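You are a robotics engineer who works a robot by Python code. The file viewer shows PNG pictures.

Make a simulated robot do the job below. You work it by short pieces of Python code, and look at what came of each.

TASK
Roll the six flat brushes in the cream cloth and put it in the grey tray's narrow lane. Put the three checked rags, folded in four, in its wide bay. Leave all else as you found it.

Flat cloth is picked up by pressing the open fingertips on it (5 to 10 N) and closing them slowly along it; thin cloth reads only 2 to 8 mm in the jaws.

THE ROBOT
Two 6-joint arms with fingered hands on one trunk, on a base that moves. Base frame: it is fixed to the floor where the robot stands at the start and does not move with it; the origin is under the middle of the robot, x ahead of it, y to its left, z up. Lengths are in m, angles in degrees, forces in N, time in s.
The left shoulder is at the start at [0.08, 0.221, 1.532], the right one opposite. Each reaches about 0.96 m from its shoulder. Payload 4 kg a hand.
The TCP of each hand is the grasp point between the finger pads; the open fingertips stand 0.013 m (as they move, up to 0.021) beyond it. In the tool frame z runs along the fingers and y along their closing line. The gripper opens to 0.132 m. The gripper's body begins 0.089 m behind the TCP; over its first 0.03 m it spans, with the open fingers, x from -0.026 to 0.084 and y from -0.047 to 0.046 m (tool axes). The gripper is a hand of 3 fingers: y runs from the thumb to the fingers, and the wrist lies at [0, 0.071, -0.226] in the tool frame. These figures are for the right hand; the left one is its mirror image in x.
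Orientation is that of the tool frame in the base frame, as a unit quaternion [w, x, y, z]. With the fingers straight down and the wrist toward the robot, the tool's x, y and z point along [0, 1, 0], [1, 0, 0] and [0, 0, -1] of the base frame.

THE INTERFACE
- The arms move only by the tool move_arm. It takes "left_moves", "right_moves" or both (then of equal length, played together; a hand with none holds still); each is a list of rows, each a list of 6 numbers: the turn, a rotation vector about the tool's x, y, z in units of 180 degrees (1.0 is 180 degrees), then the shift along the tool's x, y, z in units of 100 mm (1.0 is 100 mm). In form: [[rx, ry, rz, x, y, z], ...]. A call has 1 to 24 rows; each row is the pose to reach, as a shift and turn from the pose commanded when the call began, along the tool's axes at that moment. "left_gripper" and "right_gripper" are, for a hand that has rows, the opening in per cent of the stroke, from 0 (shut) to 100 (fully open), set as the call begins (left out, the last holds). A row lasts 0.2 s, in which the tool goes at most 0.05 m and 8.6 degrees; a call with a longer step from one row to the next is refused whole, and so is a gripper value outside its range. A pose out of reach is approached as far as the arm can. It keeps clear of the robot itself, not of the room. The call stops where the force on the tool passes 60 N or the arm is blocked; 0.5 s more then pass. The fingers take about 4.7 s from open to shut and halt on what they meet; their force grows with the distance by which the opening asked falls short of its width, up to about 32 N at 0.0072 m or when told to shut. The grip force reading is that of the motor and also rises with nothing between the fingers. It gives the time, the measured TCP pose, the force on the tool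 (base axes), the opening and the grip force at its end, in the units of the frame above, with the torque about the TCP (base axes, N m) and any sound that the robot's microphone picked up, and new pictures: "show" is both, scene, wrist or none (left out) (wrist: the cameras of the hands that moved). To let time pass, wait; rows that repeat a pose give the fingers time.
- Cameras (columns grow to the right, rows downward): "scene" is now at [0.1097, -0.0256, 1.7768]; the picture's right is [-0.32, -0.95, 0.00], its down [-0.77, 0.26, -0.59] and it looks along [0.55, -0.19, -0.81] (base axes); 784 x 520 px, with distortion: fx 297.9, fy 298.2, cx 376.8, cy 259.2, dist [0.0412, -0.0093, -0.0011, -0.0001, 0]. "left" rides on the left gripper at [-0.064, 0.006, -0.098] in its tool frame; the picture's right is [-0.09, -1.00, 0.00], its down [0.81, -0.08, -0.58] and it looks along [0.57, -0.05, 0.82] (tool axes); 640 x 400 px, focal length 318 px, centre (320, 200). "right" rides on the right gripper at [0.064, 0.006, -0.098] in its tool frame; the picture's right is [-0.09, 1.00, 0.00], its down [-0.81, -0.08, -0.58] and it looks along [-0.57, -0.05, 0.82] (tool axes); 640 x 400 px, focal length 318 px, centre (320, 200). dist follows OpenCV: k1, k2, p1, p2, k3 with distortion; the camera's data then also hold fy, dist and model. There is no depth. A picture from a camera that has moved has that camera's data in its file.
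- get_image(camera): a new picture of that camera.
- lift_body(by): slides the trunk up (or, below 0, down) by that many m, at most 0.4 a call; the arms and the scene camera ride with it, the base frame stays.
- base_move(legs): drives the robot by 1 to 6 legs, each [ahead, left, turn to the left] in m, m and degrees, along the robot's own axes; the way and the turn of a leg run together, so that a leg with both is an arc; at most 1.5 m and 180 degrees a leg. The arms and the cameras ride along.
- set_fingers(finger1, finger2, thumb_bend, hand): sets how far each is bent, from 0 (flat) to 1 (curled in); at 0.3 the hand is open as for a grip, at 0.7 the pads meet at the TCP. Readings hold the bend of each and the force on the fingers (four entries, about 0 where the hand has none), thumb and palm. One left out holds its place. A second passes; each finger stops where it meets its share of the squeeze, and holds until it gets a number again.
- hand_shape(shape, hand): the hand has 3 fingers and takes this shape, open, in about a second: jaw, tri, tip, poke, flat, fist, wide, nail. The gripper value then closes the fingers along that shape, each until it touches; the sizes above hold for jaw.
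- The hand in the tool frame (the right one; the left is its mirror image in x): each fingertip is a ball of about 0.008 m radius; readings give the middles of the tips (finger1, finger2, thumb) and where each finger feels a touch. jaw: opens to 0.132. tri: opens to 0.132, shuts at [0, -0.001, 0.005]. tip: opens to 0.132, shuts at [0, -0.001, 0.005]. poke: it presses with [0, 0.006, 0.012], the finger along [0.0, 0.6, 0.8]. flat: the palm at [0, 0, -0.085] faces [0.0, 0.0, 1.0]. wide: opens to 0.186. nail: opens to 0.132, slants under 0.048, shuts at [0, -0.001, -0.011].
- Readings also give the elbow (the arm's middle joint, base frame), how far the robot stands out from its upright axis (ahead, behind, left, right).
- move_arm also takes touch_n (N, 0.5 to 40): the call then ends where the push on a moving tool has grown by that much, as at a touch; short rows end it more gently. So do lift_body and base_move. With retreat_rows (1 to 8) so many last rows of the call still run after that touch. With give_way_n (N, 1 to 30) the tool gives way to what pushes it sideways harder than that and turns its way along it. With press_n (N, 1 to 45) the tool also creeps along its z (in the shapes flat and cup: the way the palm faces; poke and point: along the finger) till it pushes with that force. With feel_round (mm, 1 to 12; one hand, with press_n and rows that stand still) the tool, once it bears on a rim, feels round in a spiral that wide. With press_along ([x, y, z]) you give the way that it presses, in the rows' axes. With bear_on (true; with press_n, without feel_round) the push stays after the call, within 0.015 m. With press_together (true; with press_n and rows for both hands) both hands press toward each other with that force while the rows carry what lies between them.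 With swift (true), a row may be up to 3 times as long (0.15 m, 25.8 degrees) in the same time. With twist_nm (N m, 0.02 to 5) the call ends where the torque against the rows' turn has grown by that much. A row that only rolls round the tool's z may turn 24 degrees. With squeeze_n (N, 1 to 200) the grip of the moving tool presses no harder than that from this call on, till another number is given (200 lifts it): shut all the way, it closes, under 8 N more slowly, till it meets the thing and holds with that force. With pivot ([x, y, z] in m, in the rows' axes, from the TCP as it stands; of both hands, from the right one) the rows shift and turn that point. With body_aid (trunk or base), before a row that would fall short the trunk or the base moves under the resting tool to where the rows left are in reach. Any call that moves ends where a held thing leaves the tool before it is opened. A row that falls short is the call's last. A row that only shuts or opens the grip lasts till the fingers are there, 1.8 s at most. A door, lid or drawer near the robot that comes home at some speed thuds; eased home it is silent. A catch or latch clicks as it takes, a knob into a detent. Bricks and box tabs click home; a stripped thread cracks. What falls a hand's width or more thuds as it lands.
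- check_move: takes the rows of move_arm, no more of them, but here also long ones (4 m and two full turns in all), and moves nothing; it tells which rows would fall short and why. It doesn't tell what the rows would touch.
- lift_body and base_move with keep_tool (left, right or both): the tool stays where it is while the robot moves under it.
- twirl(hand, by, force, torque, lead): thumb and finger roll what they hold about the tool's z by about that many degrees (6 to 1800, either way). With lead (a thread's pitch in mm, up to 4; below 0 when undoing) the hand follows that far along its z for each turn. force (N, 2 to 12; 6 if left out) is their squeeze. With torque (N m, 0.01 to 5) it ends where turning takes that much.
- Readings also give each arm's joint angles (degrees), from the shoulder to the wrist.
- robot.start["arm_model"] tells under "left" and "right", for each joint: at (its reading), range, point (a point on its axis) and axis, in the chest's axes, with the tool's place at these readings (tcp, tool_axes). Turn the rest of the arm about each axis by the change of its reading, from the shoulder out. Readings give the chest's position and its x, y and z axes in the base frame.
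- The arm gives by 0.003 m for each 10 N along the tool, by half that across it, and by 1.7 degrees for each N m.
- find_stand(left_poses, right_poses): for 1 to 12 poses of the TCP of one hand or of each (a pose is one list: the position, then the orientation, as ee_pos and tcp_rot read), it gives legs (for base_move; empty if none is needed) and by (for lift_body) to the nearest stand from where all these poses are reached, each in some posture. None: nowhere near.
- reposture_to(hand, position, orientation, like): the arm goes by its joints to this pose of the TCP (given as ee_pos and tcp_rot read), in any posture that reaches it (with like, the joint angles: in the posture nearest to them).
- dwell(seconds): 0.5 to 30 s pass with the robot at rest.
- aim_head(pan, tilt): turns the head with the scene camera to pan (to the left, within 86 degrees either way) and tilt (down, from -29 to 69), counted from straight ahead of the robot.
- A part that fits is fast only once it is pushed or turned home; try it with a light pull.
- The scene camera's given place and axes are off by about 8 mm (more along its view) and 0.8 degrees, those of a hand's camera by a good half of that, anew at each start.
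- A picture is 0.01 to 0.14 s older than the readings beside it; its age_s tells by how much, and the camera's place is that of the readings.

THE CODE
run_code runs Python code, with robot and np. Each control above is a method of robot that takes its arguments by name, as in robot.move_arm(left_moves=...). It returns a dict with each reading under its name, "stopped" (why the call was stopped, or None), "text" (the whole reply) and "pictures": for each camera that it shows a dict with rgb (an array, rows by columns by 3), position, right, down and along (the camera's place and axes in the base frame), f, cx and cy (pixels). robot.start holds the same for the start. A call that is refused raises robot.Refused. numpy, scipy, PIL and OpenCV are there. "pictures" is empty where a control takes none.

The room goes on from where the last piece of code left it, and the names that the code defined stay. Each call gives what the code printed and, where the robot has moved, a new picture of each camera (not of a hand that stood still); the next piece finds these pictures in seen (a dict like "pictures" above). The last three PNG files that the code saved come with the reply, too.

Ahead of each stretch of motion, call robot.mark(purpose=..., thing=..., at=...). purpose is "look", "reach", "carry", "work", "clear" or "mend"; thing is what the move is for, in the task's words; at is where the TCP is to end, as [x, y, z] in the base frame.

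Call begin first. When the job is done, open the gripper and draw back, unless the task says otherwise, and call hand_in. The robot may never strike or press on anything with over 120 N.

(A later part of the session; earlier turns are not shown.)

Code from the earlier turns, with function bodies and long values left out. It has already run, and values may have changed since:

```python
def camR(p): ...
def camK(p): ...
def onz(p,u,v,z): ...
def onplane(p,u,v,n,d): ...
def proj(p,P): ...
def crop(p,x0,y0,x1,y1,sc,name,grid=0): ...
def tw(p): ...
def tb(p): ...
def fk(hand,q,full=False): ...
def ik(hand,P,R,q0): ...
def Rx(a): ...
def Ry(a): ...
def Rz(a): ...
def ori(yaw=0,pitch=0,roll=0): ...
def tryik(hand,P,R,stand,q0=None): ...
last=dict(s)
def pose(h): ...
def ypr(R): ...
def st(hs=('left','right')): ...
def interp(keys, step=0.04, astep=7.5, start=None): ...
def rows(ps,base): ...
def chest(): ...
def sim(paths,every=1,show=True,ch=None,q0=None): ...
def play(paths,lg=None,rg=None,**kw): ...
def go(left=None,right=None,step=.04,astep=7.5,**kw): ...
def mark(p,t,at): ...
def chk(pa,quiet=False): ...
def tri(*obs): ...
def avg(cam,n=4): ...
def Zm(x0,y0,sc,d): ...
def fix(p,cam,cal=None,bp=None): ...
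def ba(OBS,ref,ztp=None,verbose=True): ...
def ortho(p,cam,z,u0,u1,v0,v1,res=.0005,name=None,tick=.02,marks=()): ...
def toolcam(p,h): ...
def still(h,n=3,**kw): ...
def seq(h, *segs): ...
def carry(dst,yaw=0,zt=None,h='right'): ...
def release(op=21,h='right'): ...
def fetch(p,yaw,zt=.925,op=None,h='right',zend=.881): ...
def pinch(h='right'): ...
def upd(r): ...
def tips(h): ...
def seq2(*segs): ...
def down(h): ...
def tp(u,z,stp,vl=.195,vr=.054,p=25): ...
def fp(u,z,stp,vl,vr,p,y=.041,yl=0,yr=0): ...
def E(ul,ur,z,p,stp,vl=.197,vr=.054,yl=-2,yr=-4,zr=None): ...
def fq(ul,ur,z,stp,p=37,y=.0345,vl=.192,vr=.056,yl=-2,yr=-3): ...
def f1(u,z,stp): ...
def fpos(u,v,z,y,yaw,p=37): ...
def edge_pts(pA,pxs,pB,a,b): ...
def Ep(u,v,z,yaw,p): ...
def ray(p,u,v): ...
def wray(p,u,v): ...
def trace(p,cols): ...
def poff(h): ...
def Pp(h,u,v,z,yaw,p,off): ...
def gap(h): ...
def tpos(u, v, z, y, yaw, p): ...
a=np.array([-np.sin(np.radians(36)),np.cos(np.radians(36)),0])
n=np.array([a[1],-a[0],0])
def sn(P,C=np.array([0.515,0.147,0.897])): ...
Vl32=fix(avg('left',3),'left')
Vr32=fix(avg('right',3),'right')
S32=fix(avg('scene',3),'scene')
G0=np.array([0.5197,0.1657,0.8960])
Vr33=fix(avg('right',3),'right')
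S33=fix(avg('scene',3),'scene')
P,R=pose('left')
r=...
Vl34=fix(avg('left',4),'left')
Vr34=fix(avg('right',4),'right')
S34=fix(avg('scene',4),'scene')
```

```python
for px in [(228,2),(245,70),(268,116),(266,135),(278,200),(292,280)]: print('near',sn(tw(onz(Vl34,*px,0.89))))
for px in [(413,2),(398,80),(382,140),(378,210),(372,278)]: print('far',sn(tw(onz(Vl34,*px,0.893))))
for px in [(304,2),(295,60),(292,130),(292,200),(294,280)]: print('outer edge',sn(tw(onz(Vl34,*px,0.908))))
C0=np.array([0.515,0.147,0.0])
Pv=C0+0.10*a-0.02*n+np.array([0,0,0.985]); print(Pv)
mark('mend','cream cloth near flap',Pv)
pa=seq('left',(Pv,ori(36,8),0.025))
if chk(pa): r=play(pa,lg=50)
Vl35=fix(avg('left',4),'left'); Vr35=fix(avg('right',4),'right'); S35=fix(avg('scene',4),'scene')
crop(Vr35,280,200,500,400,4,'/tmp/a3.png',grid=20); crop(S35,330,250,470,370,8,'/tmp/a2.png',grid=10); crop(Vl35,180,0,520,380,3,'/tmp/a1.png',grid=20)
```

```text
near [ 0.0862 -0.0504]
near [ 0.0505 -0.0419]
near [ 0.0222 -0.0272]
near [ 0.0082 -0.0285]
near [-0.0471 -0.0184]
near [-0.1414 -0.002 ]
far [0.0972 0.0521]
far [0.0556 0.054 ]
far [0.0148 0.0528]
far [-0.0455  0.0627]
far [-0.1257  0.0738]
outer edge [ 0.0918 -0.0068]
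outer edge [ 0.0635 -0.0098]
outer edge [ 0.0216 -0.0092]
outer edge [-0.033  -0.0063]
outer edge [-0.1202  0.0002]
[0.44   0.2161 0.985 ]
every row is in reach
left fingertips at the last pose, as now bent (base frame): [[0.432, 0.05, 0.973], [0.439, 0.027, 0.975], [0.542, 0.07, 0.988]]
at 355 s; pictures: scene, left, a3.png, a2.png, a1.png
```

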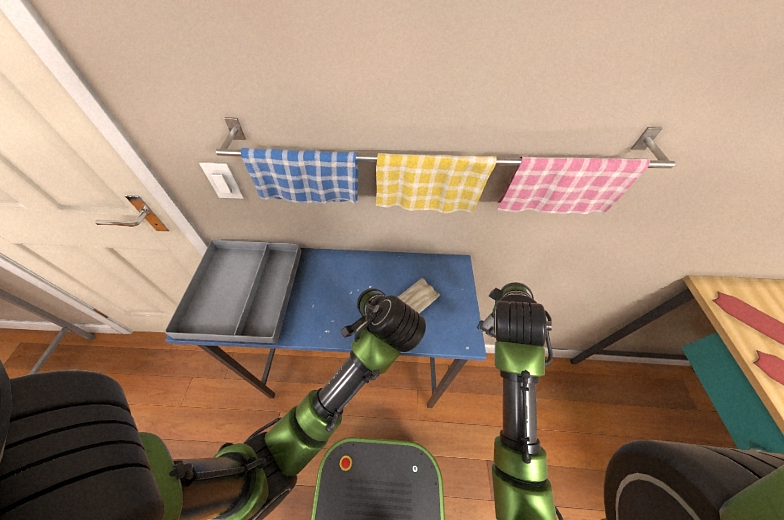

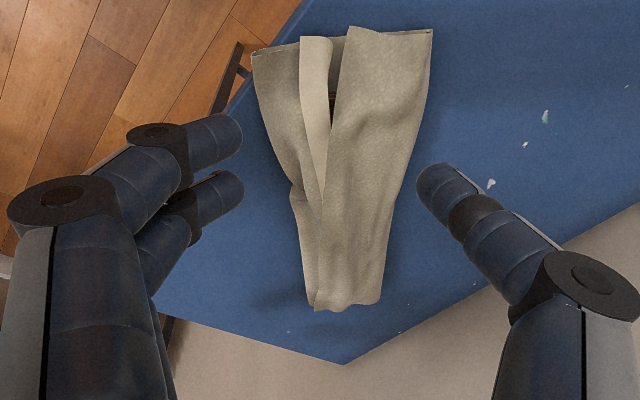

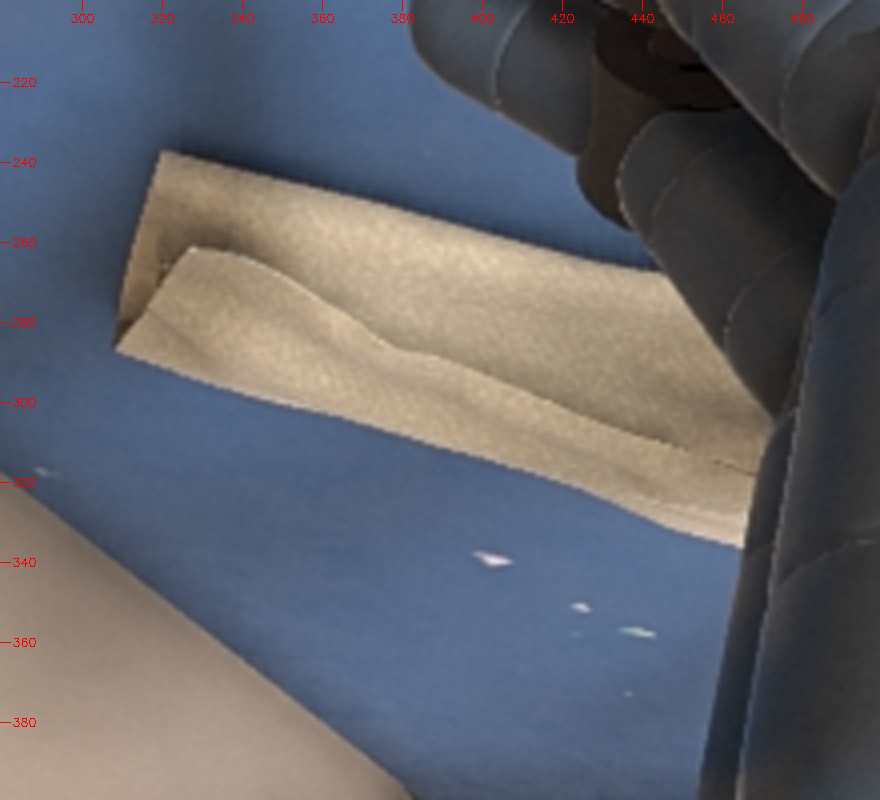

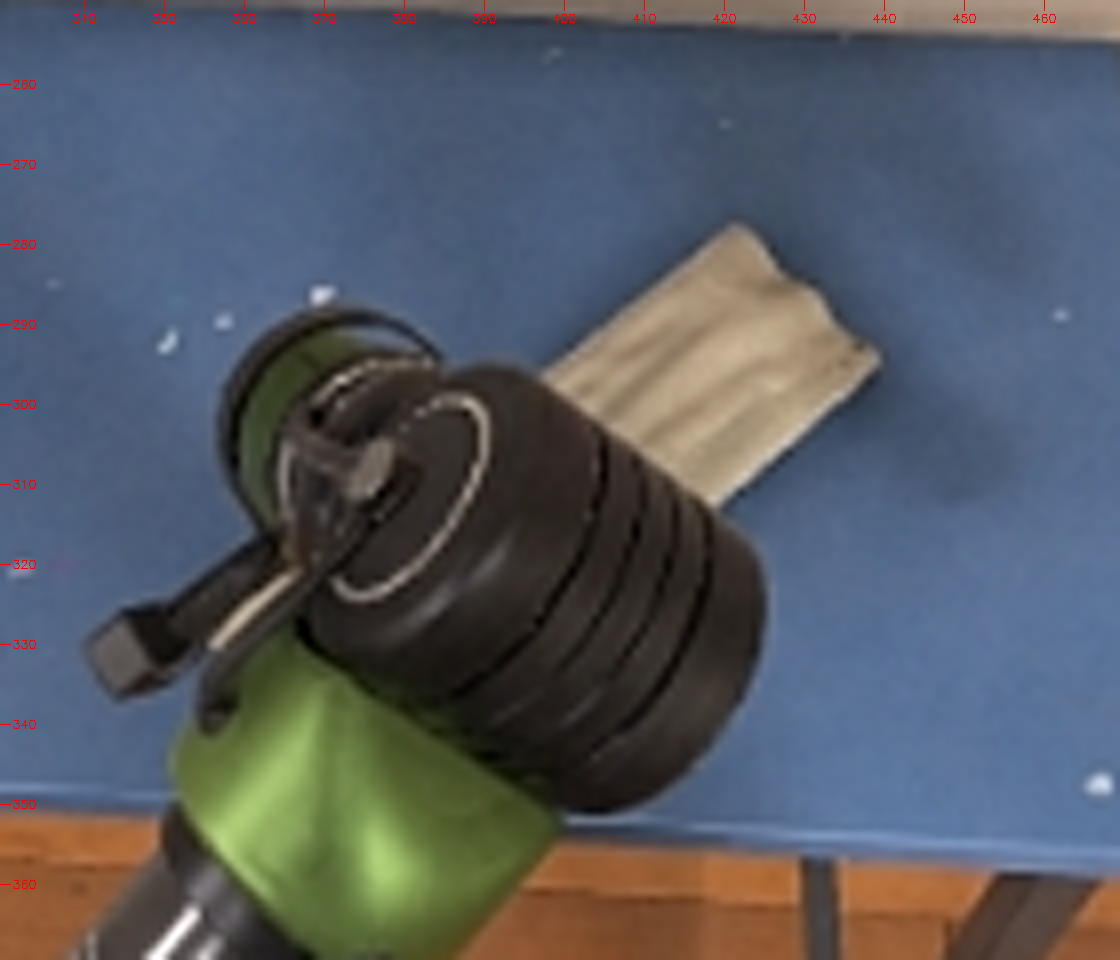

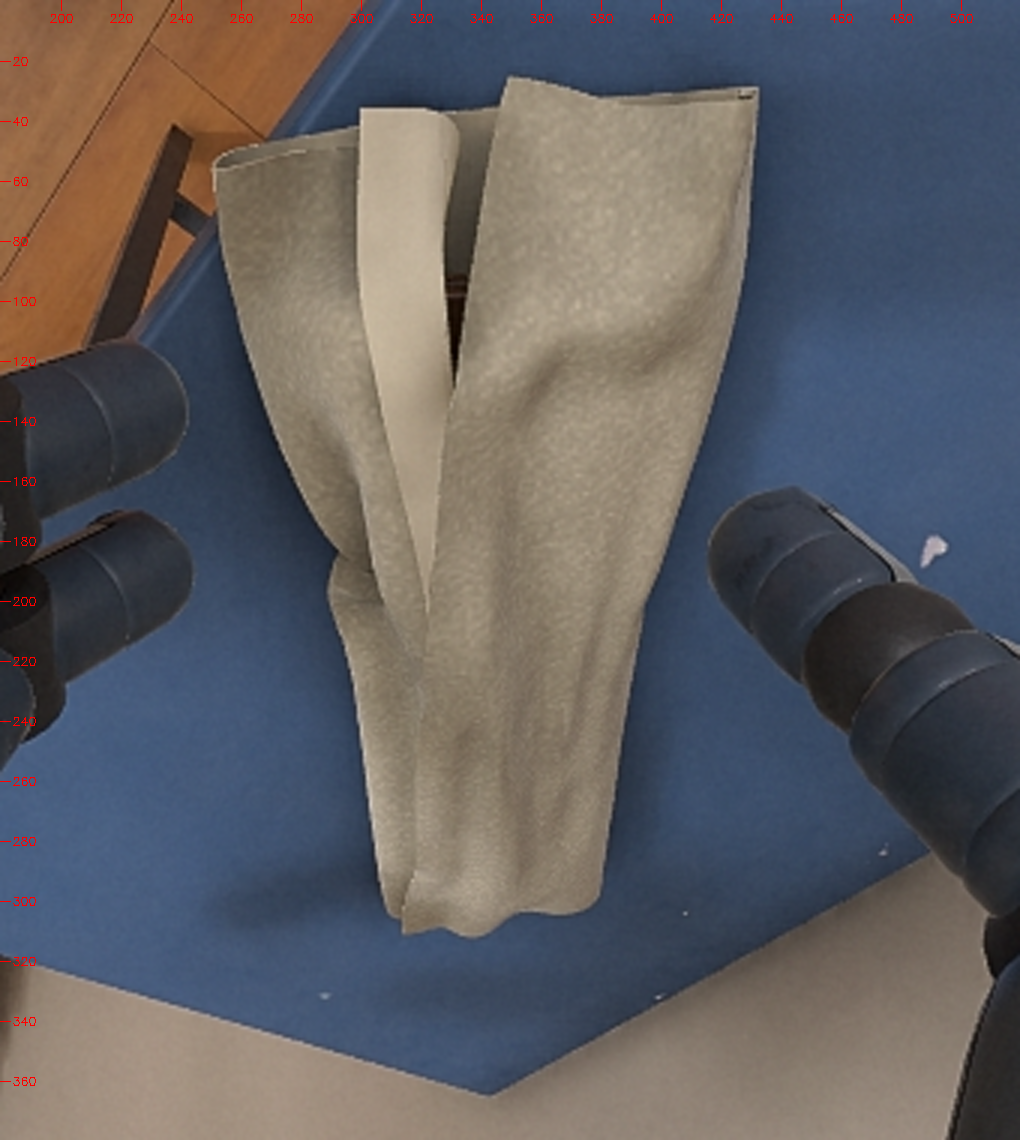

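```python
def W3(s,nn,z): return np.array([0.515,0.147,0.0])+s*a+nn*n+np.array([0,0,z])
y2=0.040/2+0.008
Lp=fpos(*W3(0.085,-0.068,0.935),y2,36,30)
Rp=fpos(*W3(-0.05,-0.085,0.95),y2,24,38)
print(Lp[0],Rp[0])
mark('mend','cream cloth near flap',Lp[0])
pa=seq2((Lp,Rp,0.02))
if chk(pa):
    r=play(pa,lg=30.3,rg=30.3)
    st()
    Vl36=fix(avg('left',4),'left'); Vr36=fix(avg('right',4),'right'); S36=fix(avg('scene',4),'scene')
    crop(Vr36,100,60,460,400,3,'/tmp/a3.png',grid=20); crop(S36,330,250,470,370,8,'/tmp/a2.png',grid=10); crop(Vl36,200,0,560,380,3,'/tmp/a1.png',grid=20)
```

```text
[0.4271 0.1923 0.9507] [0.4927 0.068  0.9697]
right hand would fall short: row 8 (row 8: joint 6 at its end (1 is at the shoulder); short by 0.013 m and 6.0 degrees; the last pose is in reach with the trunk moved by 0.05 m; with body_aid the robot looks for a place from which the rows are in reach)
left fingertips at the last pose, as now bent (base frame): [[0.432, 0.034, 0.926], [0.437, 0.012, 0.933], [0.505, 0.05, 0.964]]
right fingertips at the last pose, as now bent (base frame): [[0.461, -0.12, 0.95], [0.462, -0.097, 0.944], [0.518, -0.098, 0.987]]
at 355 s; pictures: scene
```

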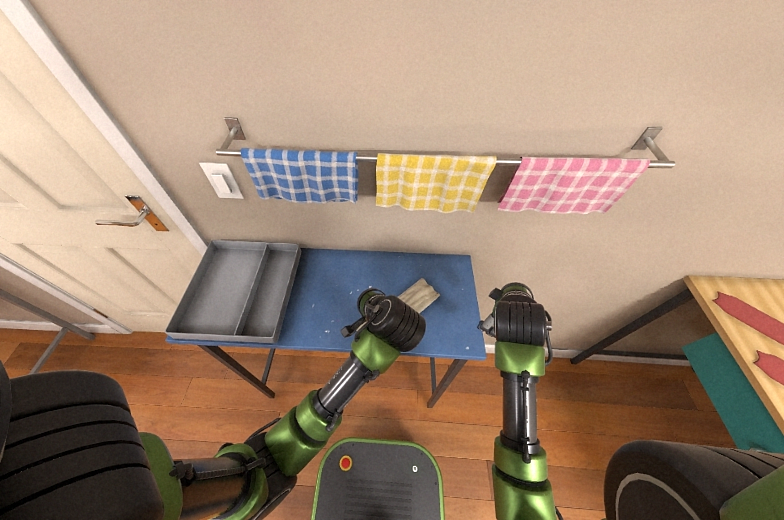

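```python
piv=W3(0.055,0.02,0)
def rot(P,deg):
    c,s_=np.cos(np.radians(deg)),np.sin(np.radians(deg)); d=P-piv
    return piv+np.array([c*d[0]-s_*d[1],s_*d[0]+c*d[1],0])+np.array([0,0,d[2]])
F2=W3(-0.085,0.074,0.891)
pts=[rot(F2,-d)+np.array([0,-0.012,0]) for d in (0,10,20,30,41)]
print(pts)
p0=pts[0]+np.array([0.014,0.004,0])
segs=[(*fpos(0.60,0.04,0.955,y2,-15,10),0.035),(*fpos(p0[0],p0[1],0.93,y2,-5,6),0.025),(*fpos(*p0,y2,-5,4),0.014)]+[(*fpos(*p,y2,-5,4),0.011) for p in pts]
mark('mend','roll of brushes in the cream cloth',segs[-1][0])
pa=seq('right',*segs); print(len(pa['right']))
if chk(pa):
    r=play(pa,rg=30.3)
    st()
    Vl36=fix(avg('left',4),'left'); Vr36=fix(avg('right',4),'right'); S36=fix(avg('scene',4),'scene')
    crop(Vr36,280,0,640,400,3,'/tmp/a3.png',grid=20); crop(S36,330,250,470,370,8,'/tmp/a2.png',grid=10); crop(Vl36,100,0,520,380,3,'/tmp/a1.png',grid=20)
```

```text
[array([0.6248, 0.1097, 0.891 ]), array([0.6088, 0.0891, 0.891 ]), array([0.5893, 0.0716, 0.891 ]), array([0.5672, 0.0577, 0.891 ]), array([0.5404, 0.0471, 0.891 ])]
26
every row is in reach
right fingertips at the last pose, as now bent (base frame): [[0.514, -0.147, 0.891], [0.524, -0.125, 0.891], [0.582, -0.165, 0.897]]
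t 360.7 stopped None
left [0.44   0.2149 0.9847] ypr [35.9  7.9  0.2] F [-0.  -0.8 -1.3] open 0.0653 grip 0.0 [0.0, 0.1, 0.0, 0.0, 0.1, 0.0] q [-44.9, -2.4, 0.0, 123.6, -46.2, -101.8, -115.8]
right [0.5678 0.0445 0.898 ] ypr [-5.   3.7  0.3] F [-0.3 -0.4 -0.6] open 0.0397 grip 0.1 [0.0, 0.0, 0.0, 0.0, 0.0, 0.1] q [-12.6, 0.0, 0.0, 106.7, -13.2, -64.9, -160.8]
at 361 s; pictures: scene, right, a3.png, a2.png, a1.png
```

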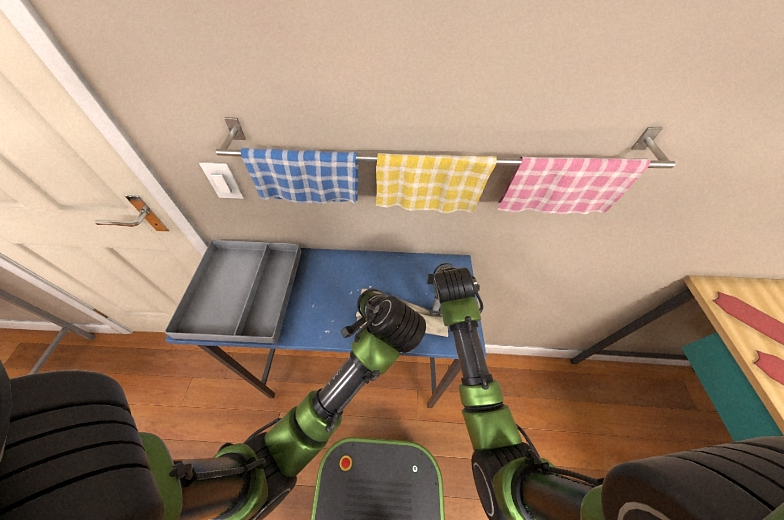

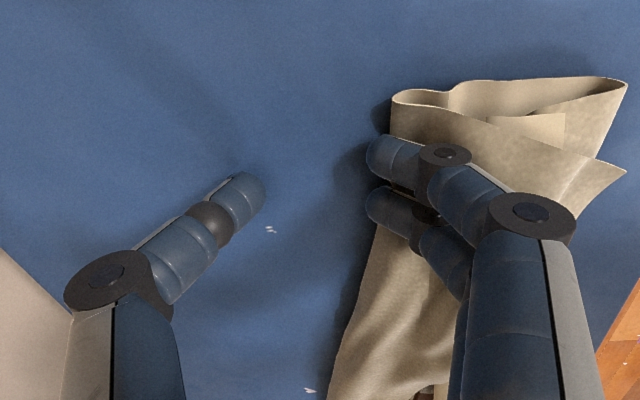

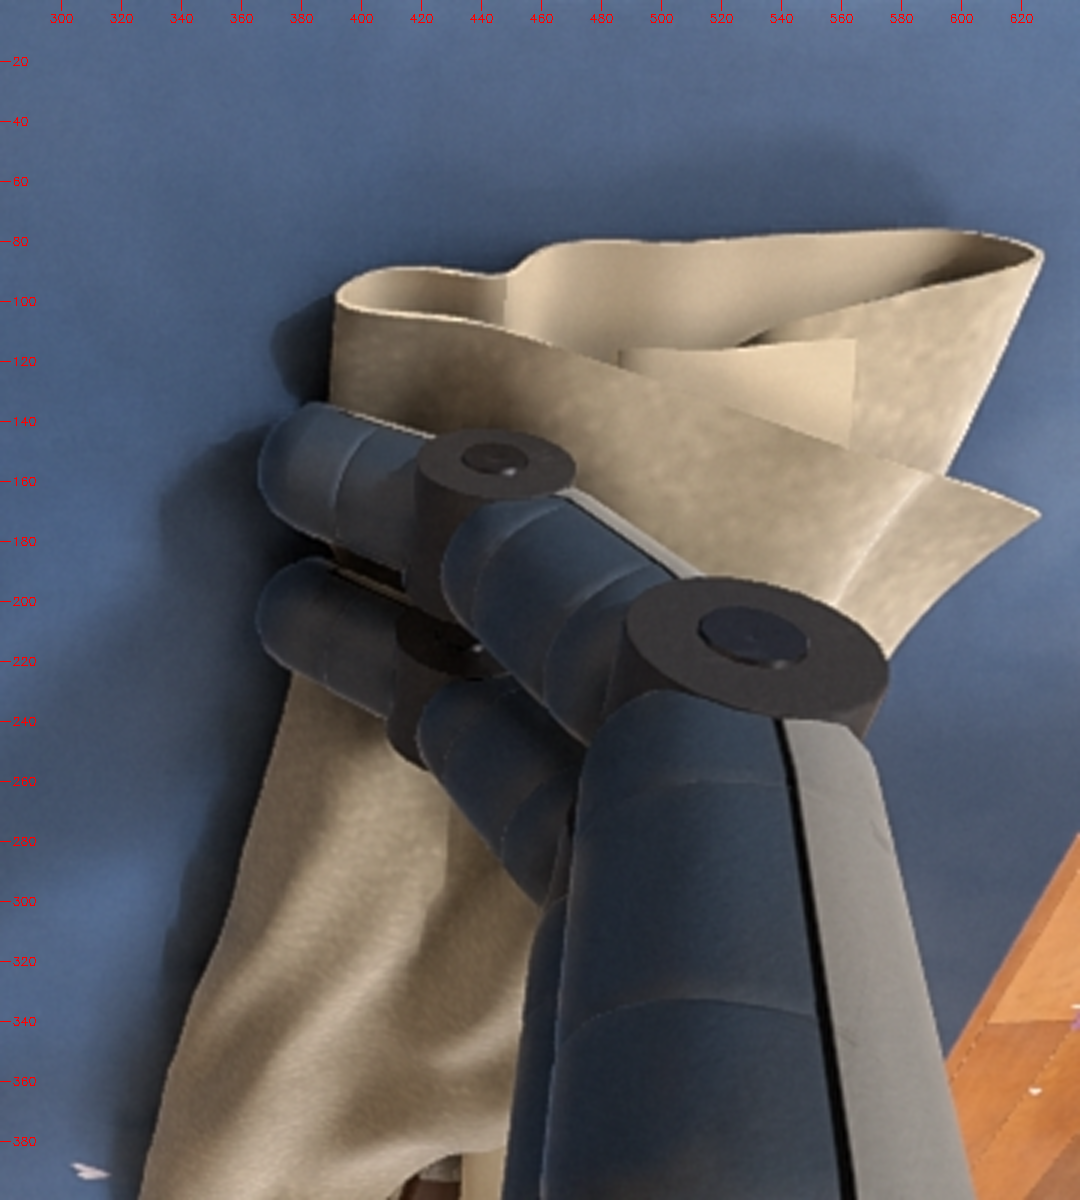

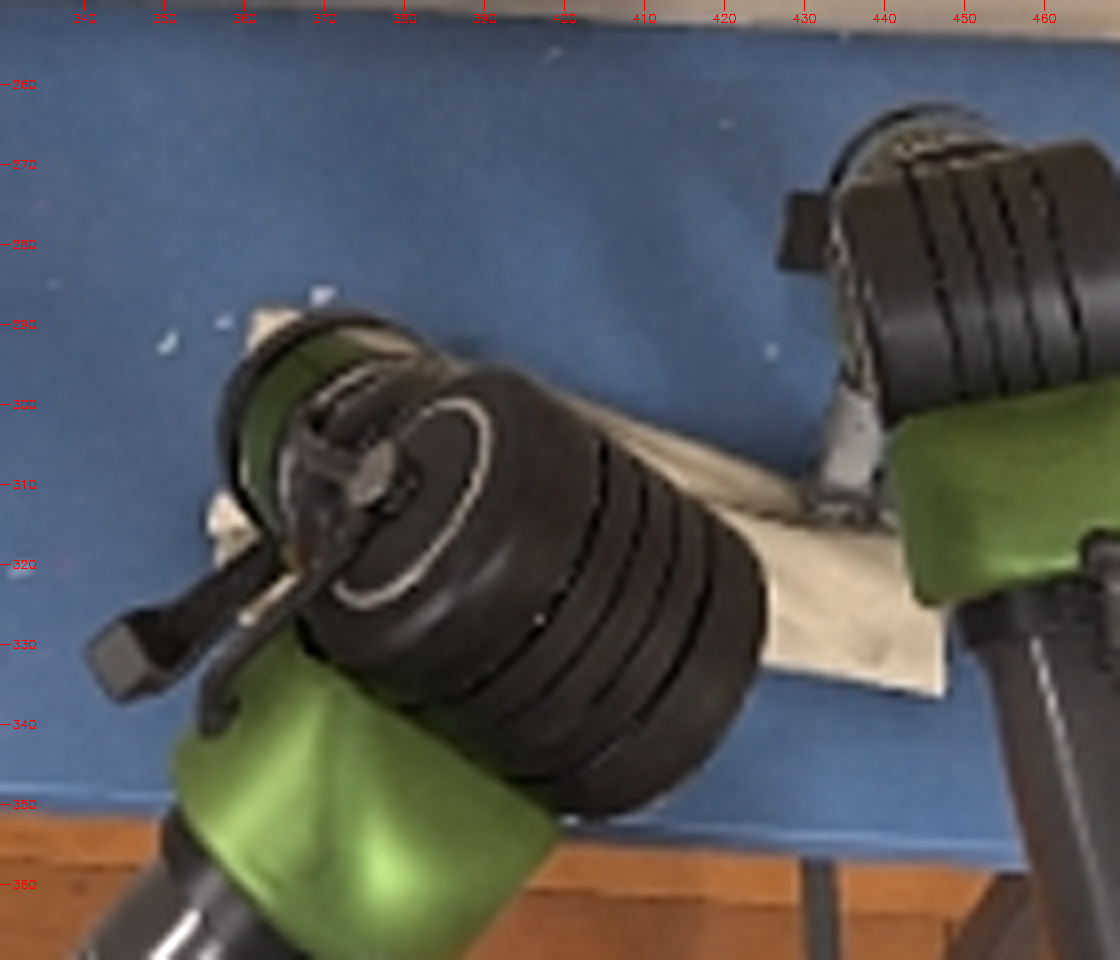

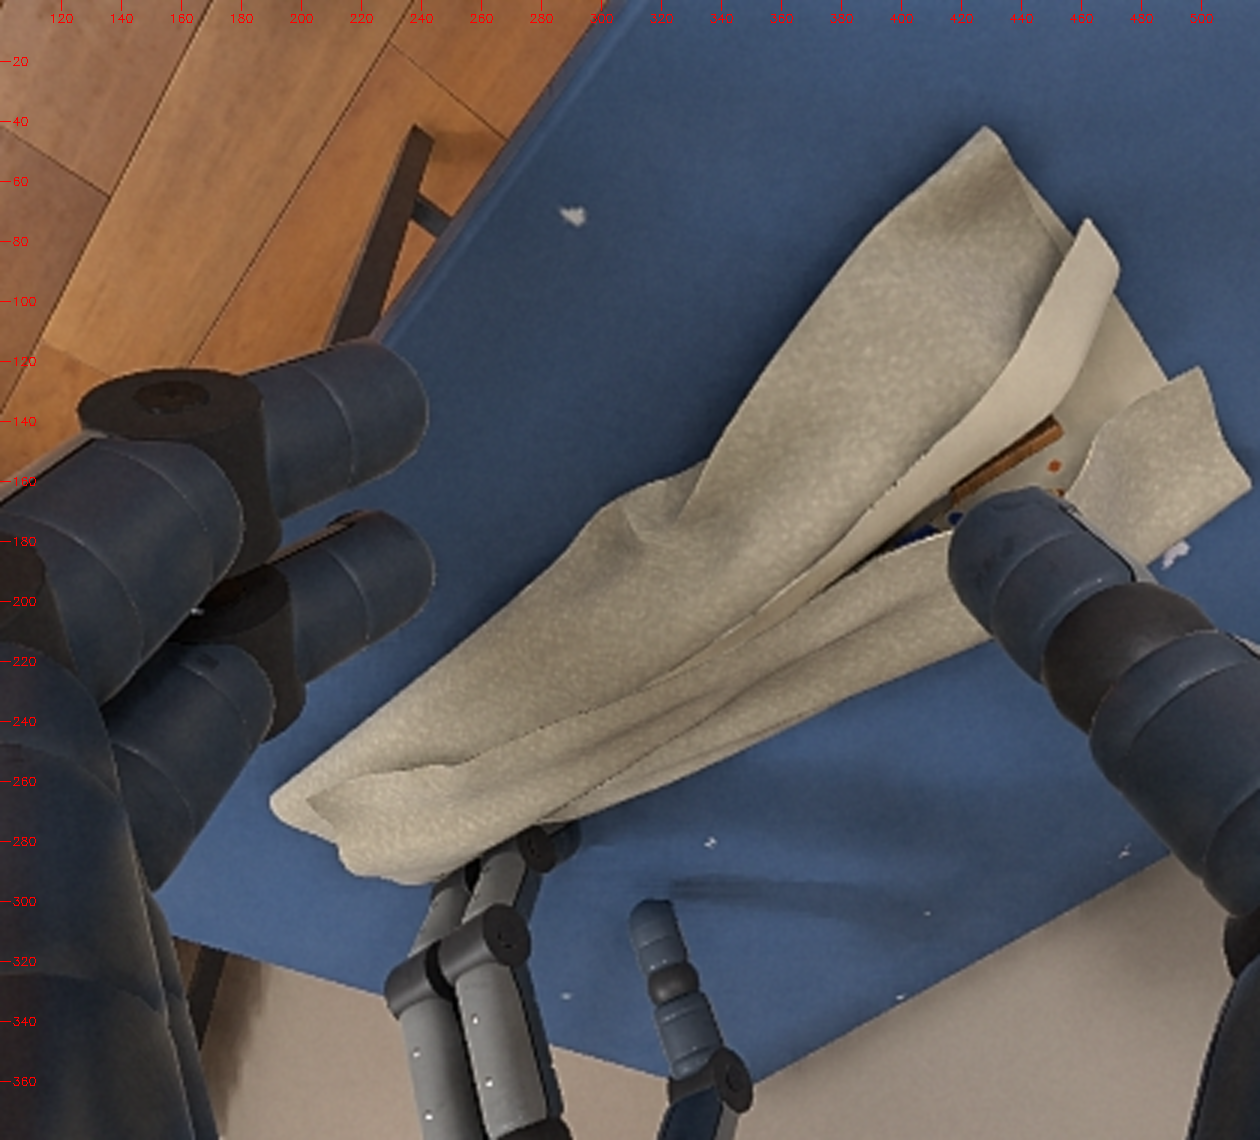

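```python
Pl,Rl=pose('left'); Pr,Rr=pose('right')
segs=[((Pl+np.array([0.005,0.005,0]),ori(26,11)),(Pr+np.array([0.008,0,0.04]),ori(-6,6)),0.015),
      ((np.array([0.485,0.245,0.975]),ori(-8,22)),(np.array([0.47,0.035,0.965]),ori(-12,22)),0.025)]
mark('mend','cream cloth near flap',segs[-1][0][0])
pa=seq2(*segs)
if chk(pa):
    r=play(pa,lg=36)
    st()
    Vl37=fix(avg('left',4),'left'); Vr37=fix(avg('right',4),'right'); S37=fix(avg('scene',4),'scene')
    crop(Vr37,100,60,460,400,3,'/tmp/a3.png',grid=20); crop(S37,330,250,470,370,8,'/tmp/a2.png',grid=10); crop(Vl37,200,0,560,380,3,'/tmp/a1.png',grid=20)
```

```text
every row is in reach
left fingertips at the last pose, as now bent (base frame): [[0.514, 0.095, 0.956], [0.503, 0.074, 0.955], [0.576, 0.048, 0.987]]
right fingertips at the last pose, as now bent (base frame): [[0.428, -0.123, 0.949], [0.44, -0.103, 0.951], [0.478, -0.141, 0.972]]
t 363.7 stopped None
left [0.4852 0.2455 0.9755] ypr [-7.8 22.3 -0.1] F [ 0.1 -0.7 -0.8] open 0.0483 grip 0.1 [0.1, 0.0, 0.1, 0.0, 0.0, 0.0] q [-34.9, -15.1, 0.0, 128.0, -30.5, -57.9, -151.4]
right [0.47   0.0338 0.9644] ypr [-11.7  22.1   0.1] F [-3.6 -0.3 -0.3] open 0.0397 grip 0.1 [0.0, 0.1, 0.0, 0.0, 0.0, 0.0] q [-21.4, -23.5, 0.0, 132.4, -32.5, -55.4, -139.6]
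at 364 s; pictures: scene, right, left, a3.png, a2.png, a1.png
```

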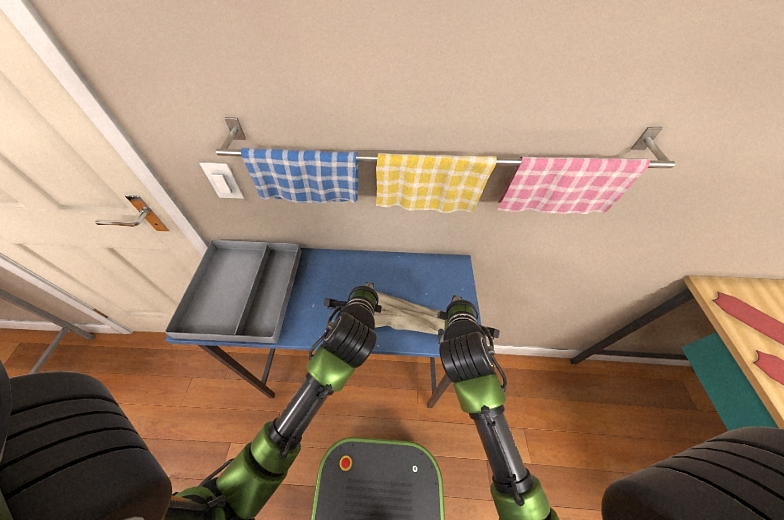

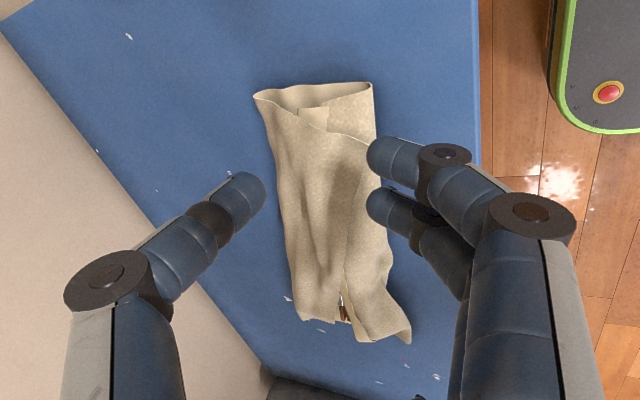

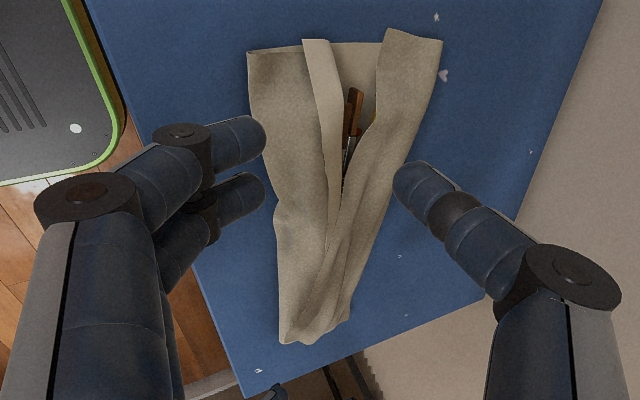

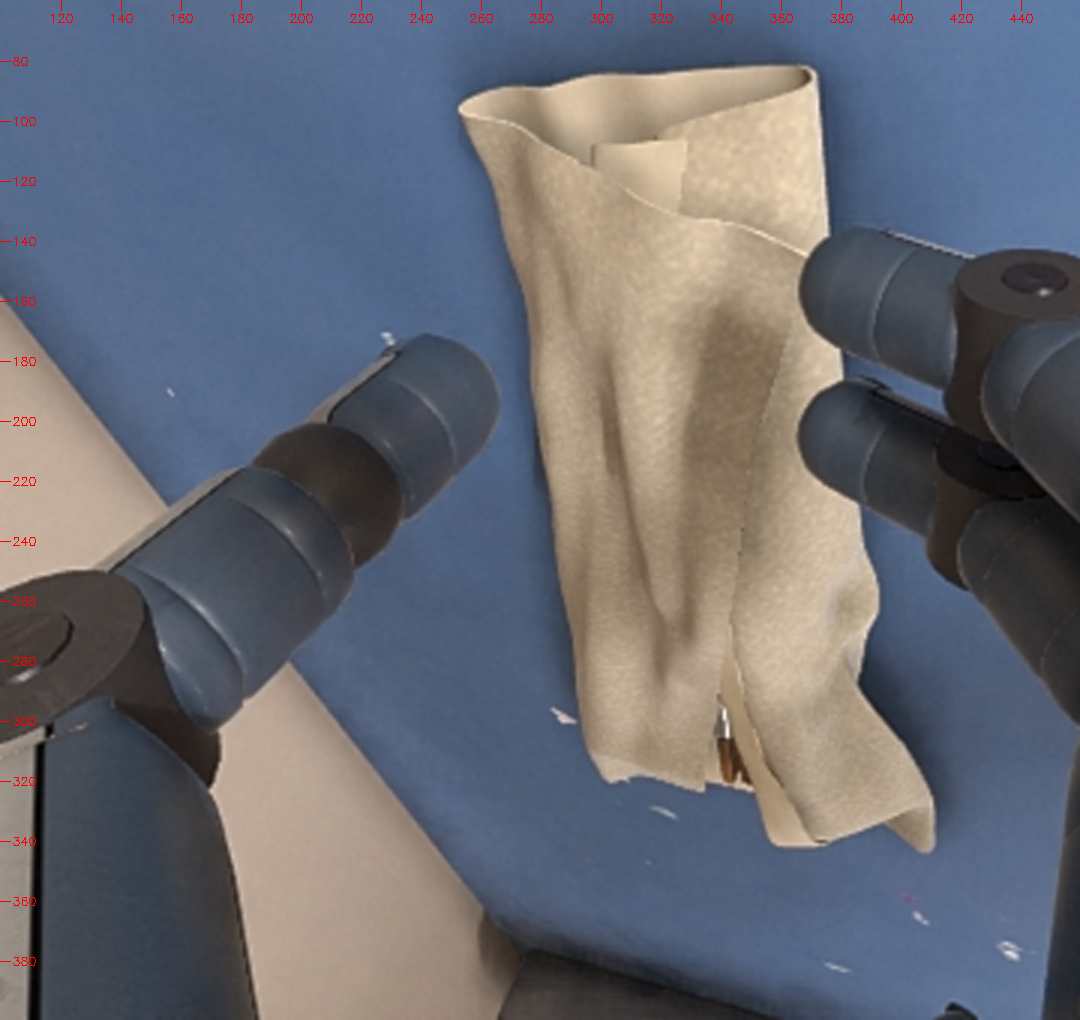

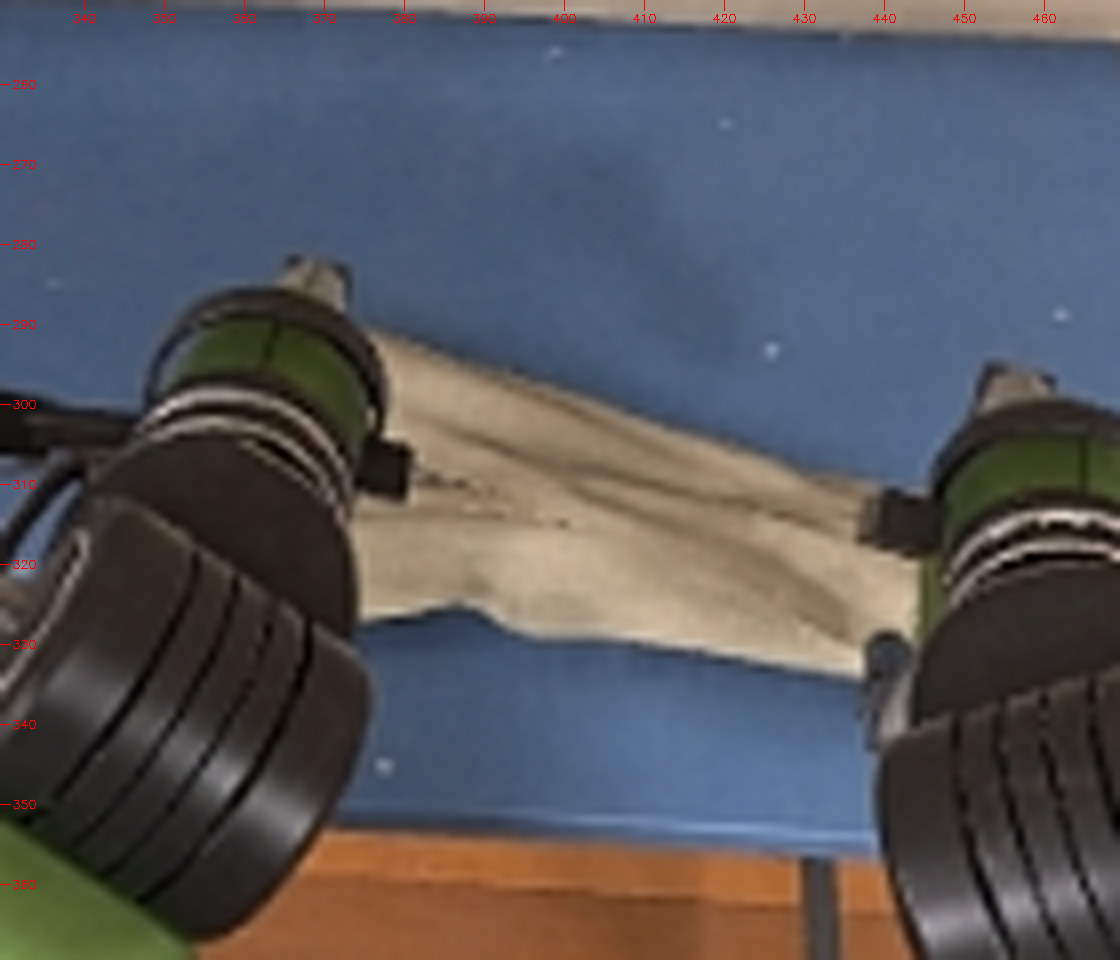

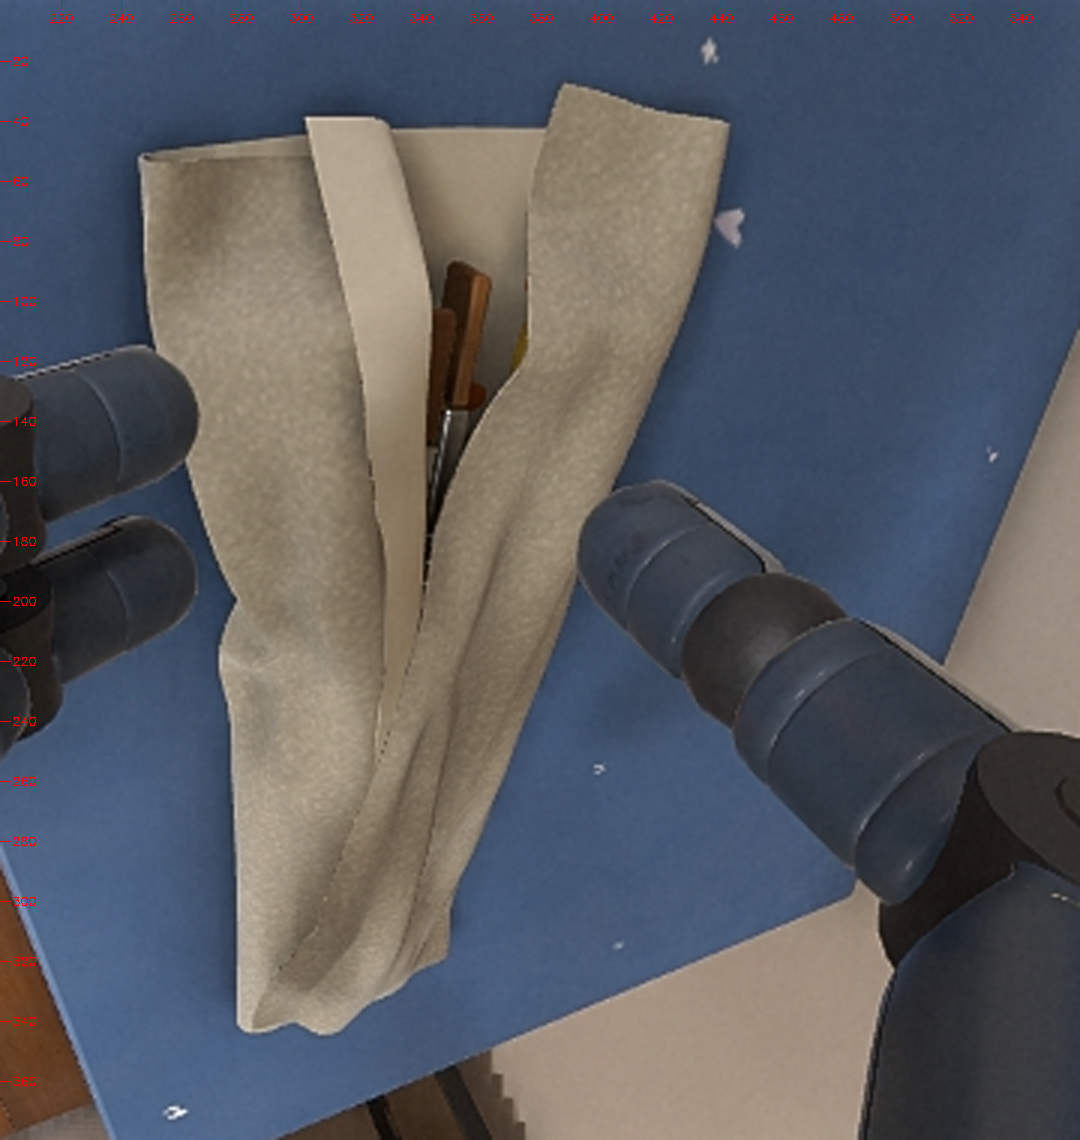

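```python
print('hem corner',tri((Vl37,301,39),(Vr37,376,340),(Vl36,462,73)))
print('hem fold end',tri((Vl37,327,40),(Vl36,472,88)))
print('near fold left end',tri((Vl37,246,52),(Vl36,428,42),(Vr37,409,343)))
print('far flap corner',tri((Vl37,388,27),(Vl36,499,122),(Vr37,333,323)))
print('far fold left end',tri((Vl37,443,41),(Vl36,517,161)))
print('bristle tip',tri((Vl37,361,93),(Vl36,453,142)))
print('hem edge',edge_pts(Vl37,[(308,65),(315,95),(321,130)],Vr37,(366,330),(350,302)))
print('hem edge2',edge_pts(Vl37,[(308,65),(312,82)],Vl36,(455,90),(438,120)),edge_pts(Vl37,[(318,110),(322,140),(325,165)],Vl36,(425,135),(395,162)))
print('right: near fold',tri((Vr37,370,83),(Vr36,627,84)),'far fold',tri((Vr37,252,96),(Vr36,391,99)),'hem corner',tri((Vr37,329,106),(Vr36,565,113)),'hem fold',tri((Vr37,297,108),(Vr36,486,116)))
print('outer corner R',tri((Vr36,626,171),(Vl36,202,267)))
ortho(Vl37,None,0.90,0.42,0.64,0.0,0.33,0.0003,'/tmp/a1.png',0.02)
ortho(Vr37,None,0.90,0.42,0.64,-0.03,0.30,0.0003,'/tmp/a2.png',0.02)
```

```text
hem corner (array([0.5078, 0.2772, 0.8915]), [6.4, 4.2, 1.6])
hem fold end (array([0.5184, 0.2762, 0.8935]), [0.3, 0.3])
near fold left end (array([0.4763, 0.2739, 0.8906]), [3.7, 0.3, 2.1])
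far flap corner (array([0.5638, 0.2775, 0.8828]), [2.0, 1.0, 0.5])
far fold left end (array([0.5954, 0.2691, 0.8945]), [0.0, 0.0])
bristle tip (array([0.5364, 0.2472, 0.9008]), [0.3, 0.3])
hem edge [array([0.4999, 0.2694, 0.9129]), array([0.5035, 0.2537, 0.9111]), array([0.5063, 0.2336, 0.9109])]
hem edge2 [array([0.5021, 0.2679, 0.9065]), array([0.5021, 0.2606, 0.9114])] [array([0.5006, 0.2497, 0.9225]), array([0.5034, 0.2316, 0.9194]), array([0.5057, 0.2144, 0.9169])]
right: near fold (array([0.4644, 0.018 , 0.891 ]), [2.2, 3.7]) far fold (array([0.5375, 0.0118, 0.8919]), [0.3, 0.5]) hem corner (array([0.4859, 0.0221, 0.8997]), [0.2, 0.4]) hem fold (array([0.5076, 0.0216, 0.8956]), [0.7, 1.3])
outer corner R (array([0.4661, 0.0424, 0.9055]), [0.4, 0.1])
at 364 s; pictures: a1.png, a2.png
```

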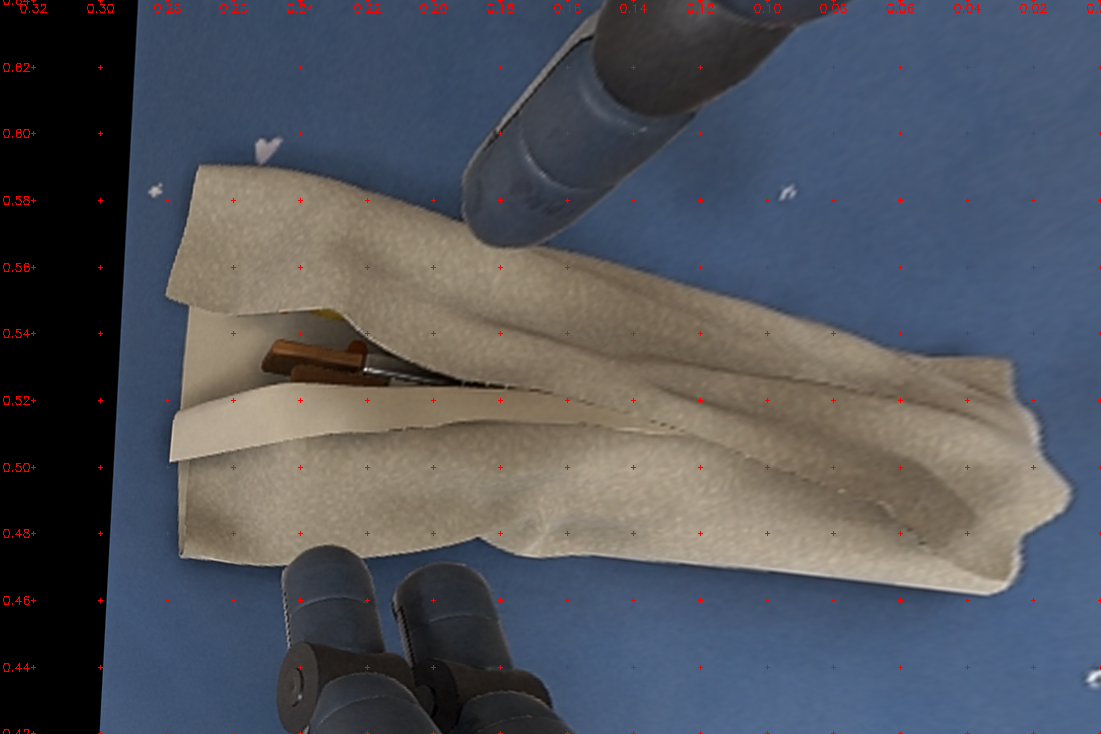

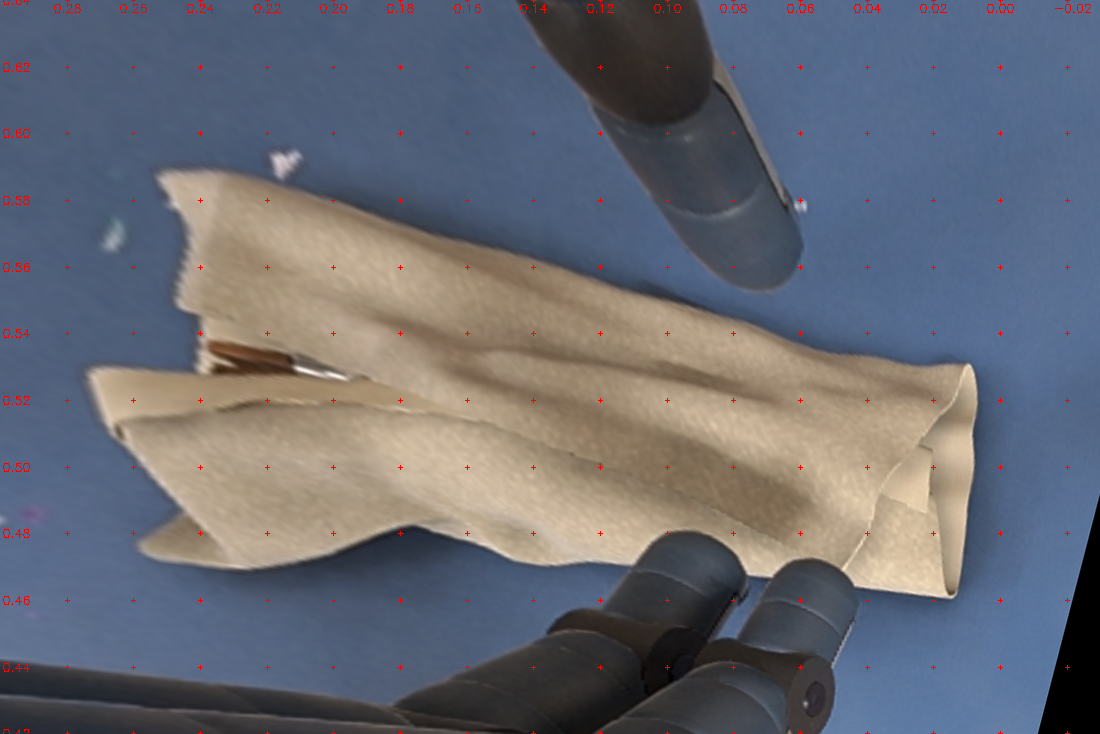

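```python
import inspect
st()
print(chest())
```

```text
t 363.7 stopped None
left [0.4852 0.2455 0.9755] ypr [-7.8 22.3 -0.1] F [ 0.1 -0.7 -0.8] open 0.0483 grip 0.1 [0.1, 0.0, 0.1, 0.0, 0.0, 0.0] q [-34.9, -15.1, 0.0, 128.0, -30.5, -57.9, -151.4]
right [0.47   0.0338 0.9644] ypr [-11.7  22.1   0.1] F [-3.6 -0.3 -0.3] open 0.0397 grip 0.1 [0.0, 0.1, 0.0, 0.0, 0.0, 0.0] q [-21.4, -23.5, 0.0, 132.4, -32.5, -55.4, -139.6]
(array([0.0347, 0.187 , 1.4318]), array([[ 1.    , -0.003 ,  0.0009],
       [ 0.003 ,  1.    , -0.0002],
       [-0.0009,  0.0001,  1.    ]]))
at 364 s; pictures: none, as the robot has not moved
```

```python
from PIL import Image
Vl=fix(avg('left'),'left'); Vr=fix(avg('right'),'right'); S=fix(avg('scene'),'scene')
crop(Vl,0,0,640,400,2,'l.png'); crop(Vr,0,0,640,400,2,'r.png'); crop(S,0,0,784,520,1.6,'s.png')
```

```text
at 364 s; pictures: l.png, r.png, s.png
```

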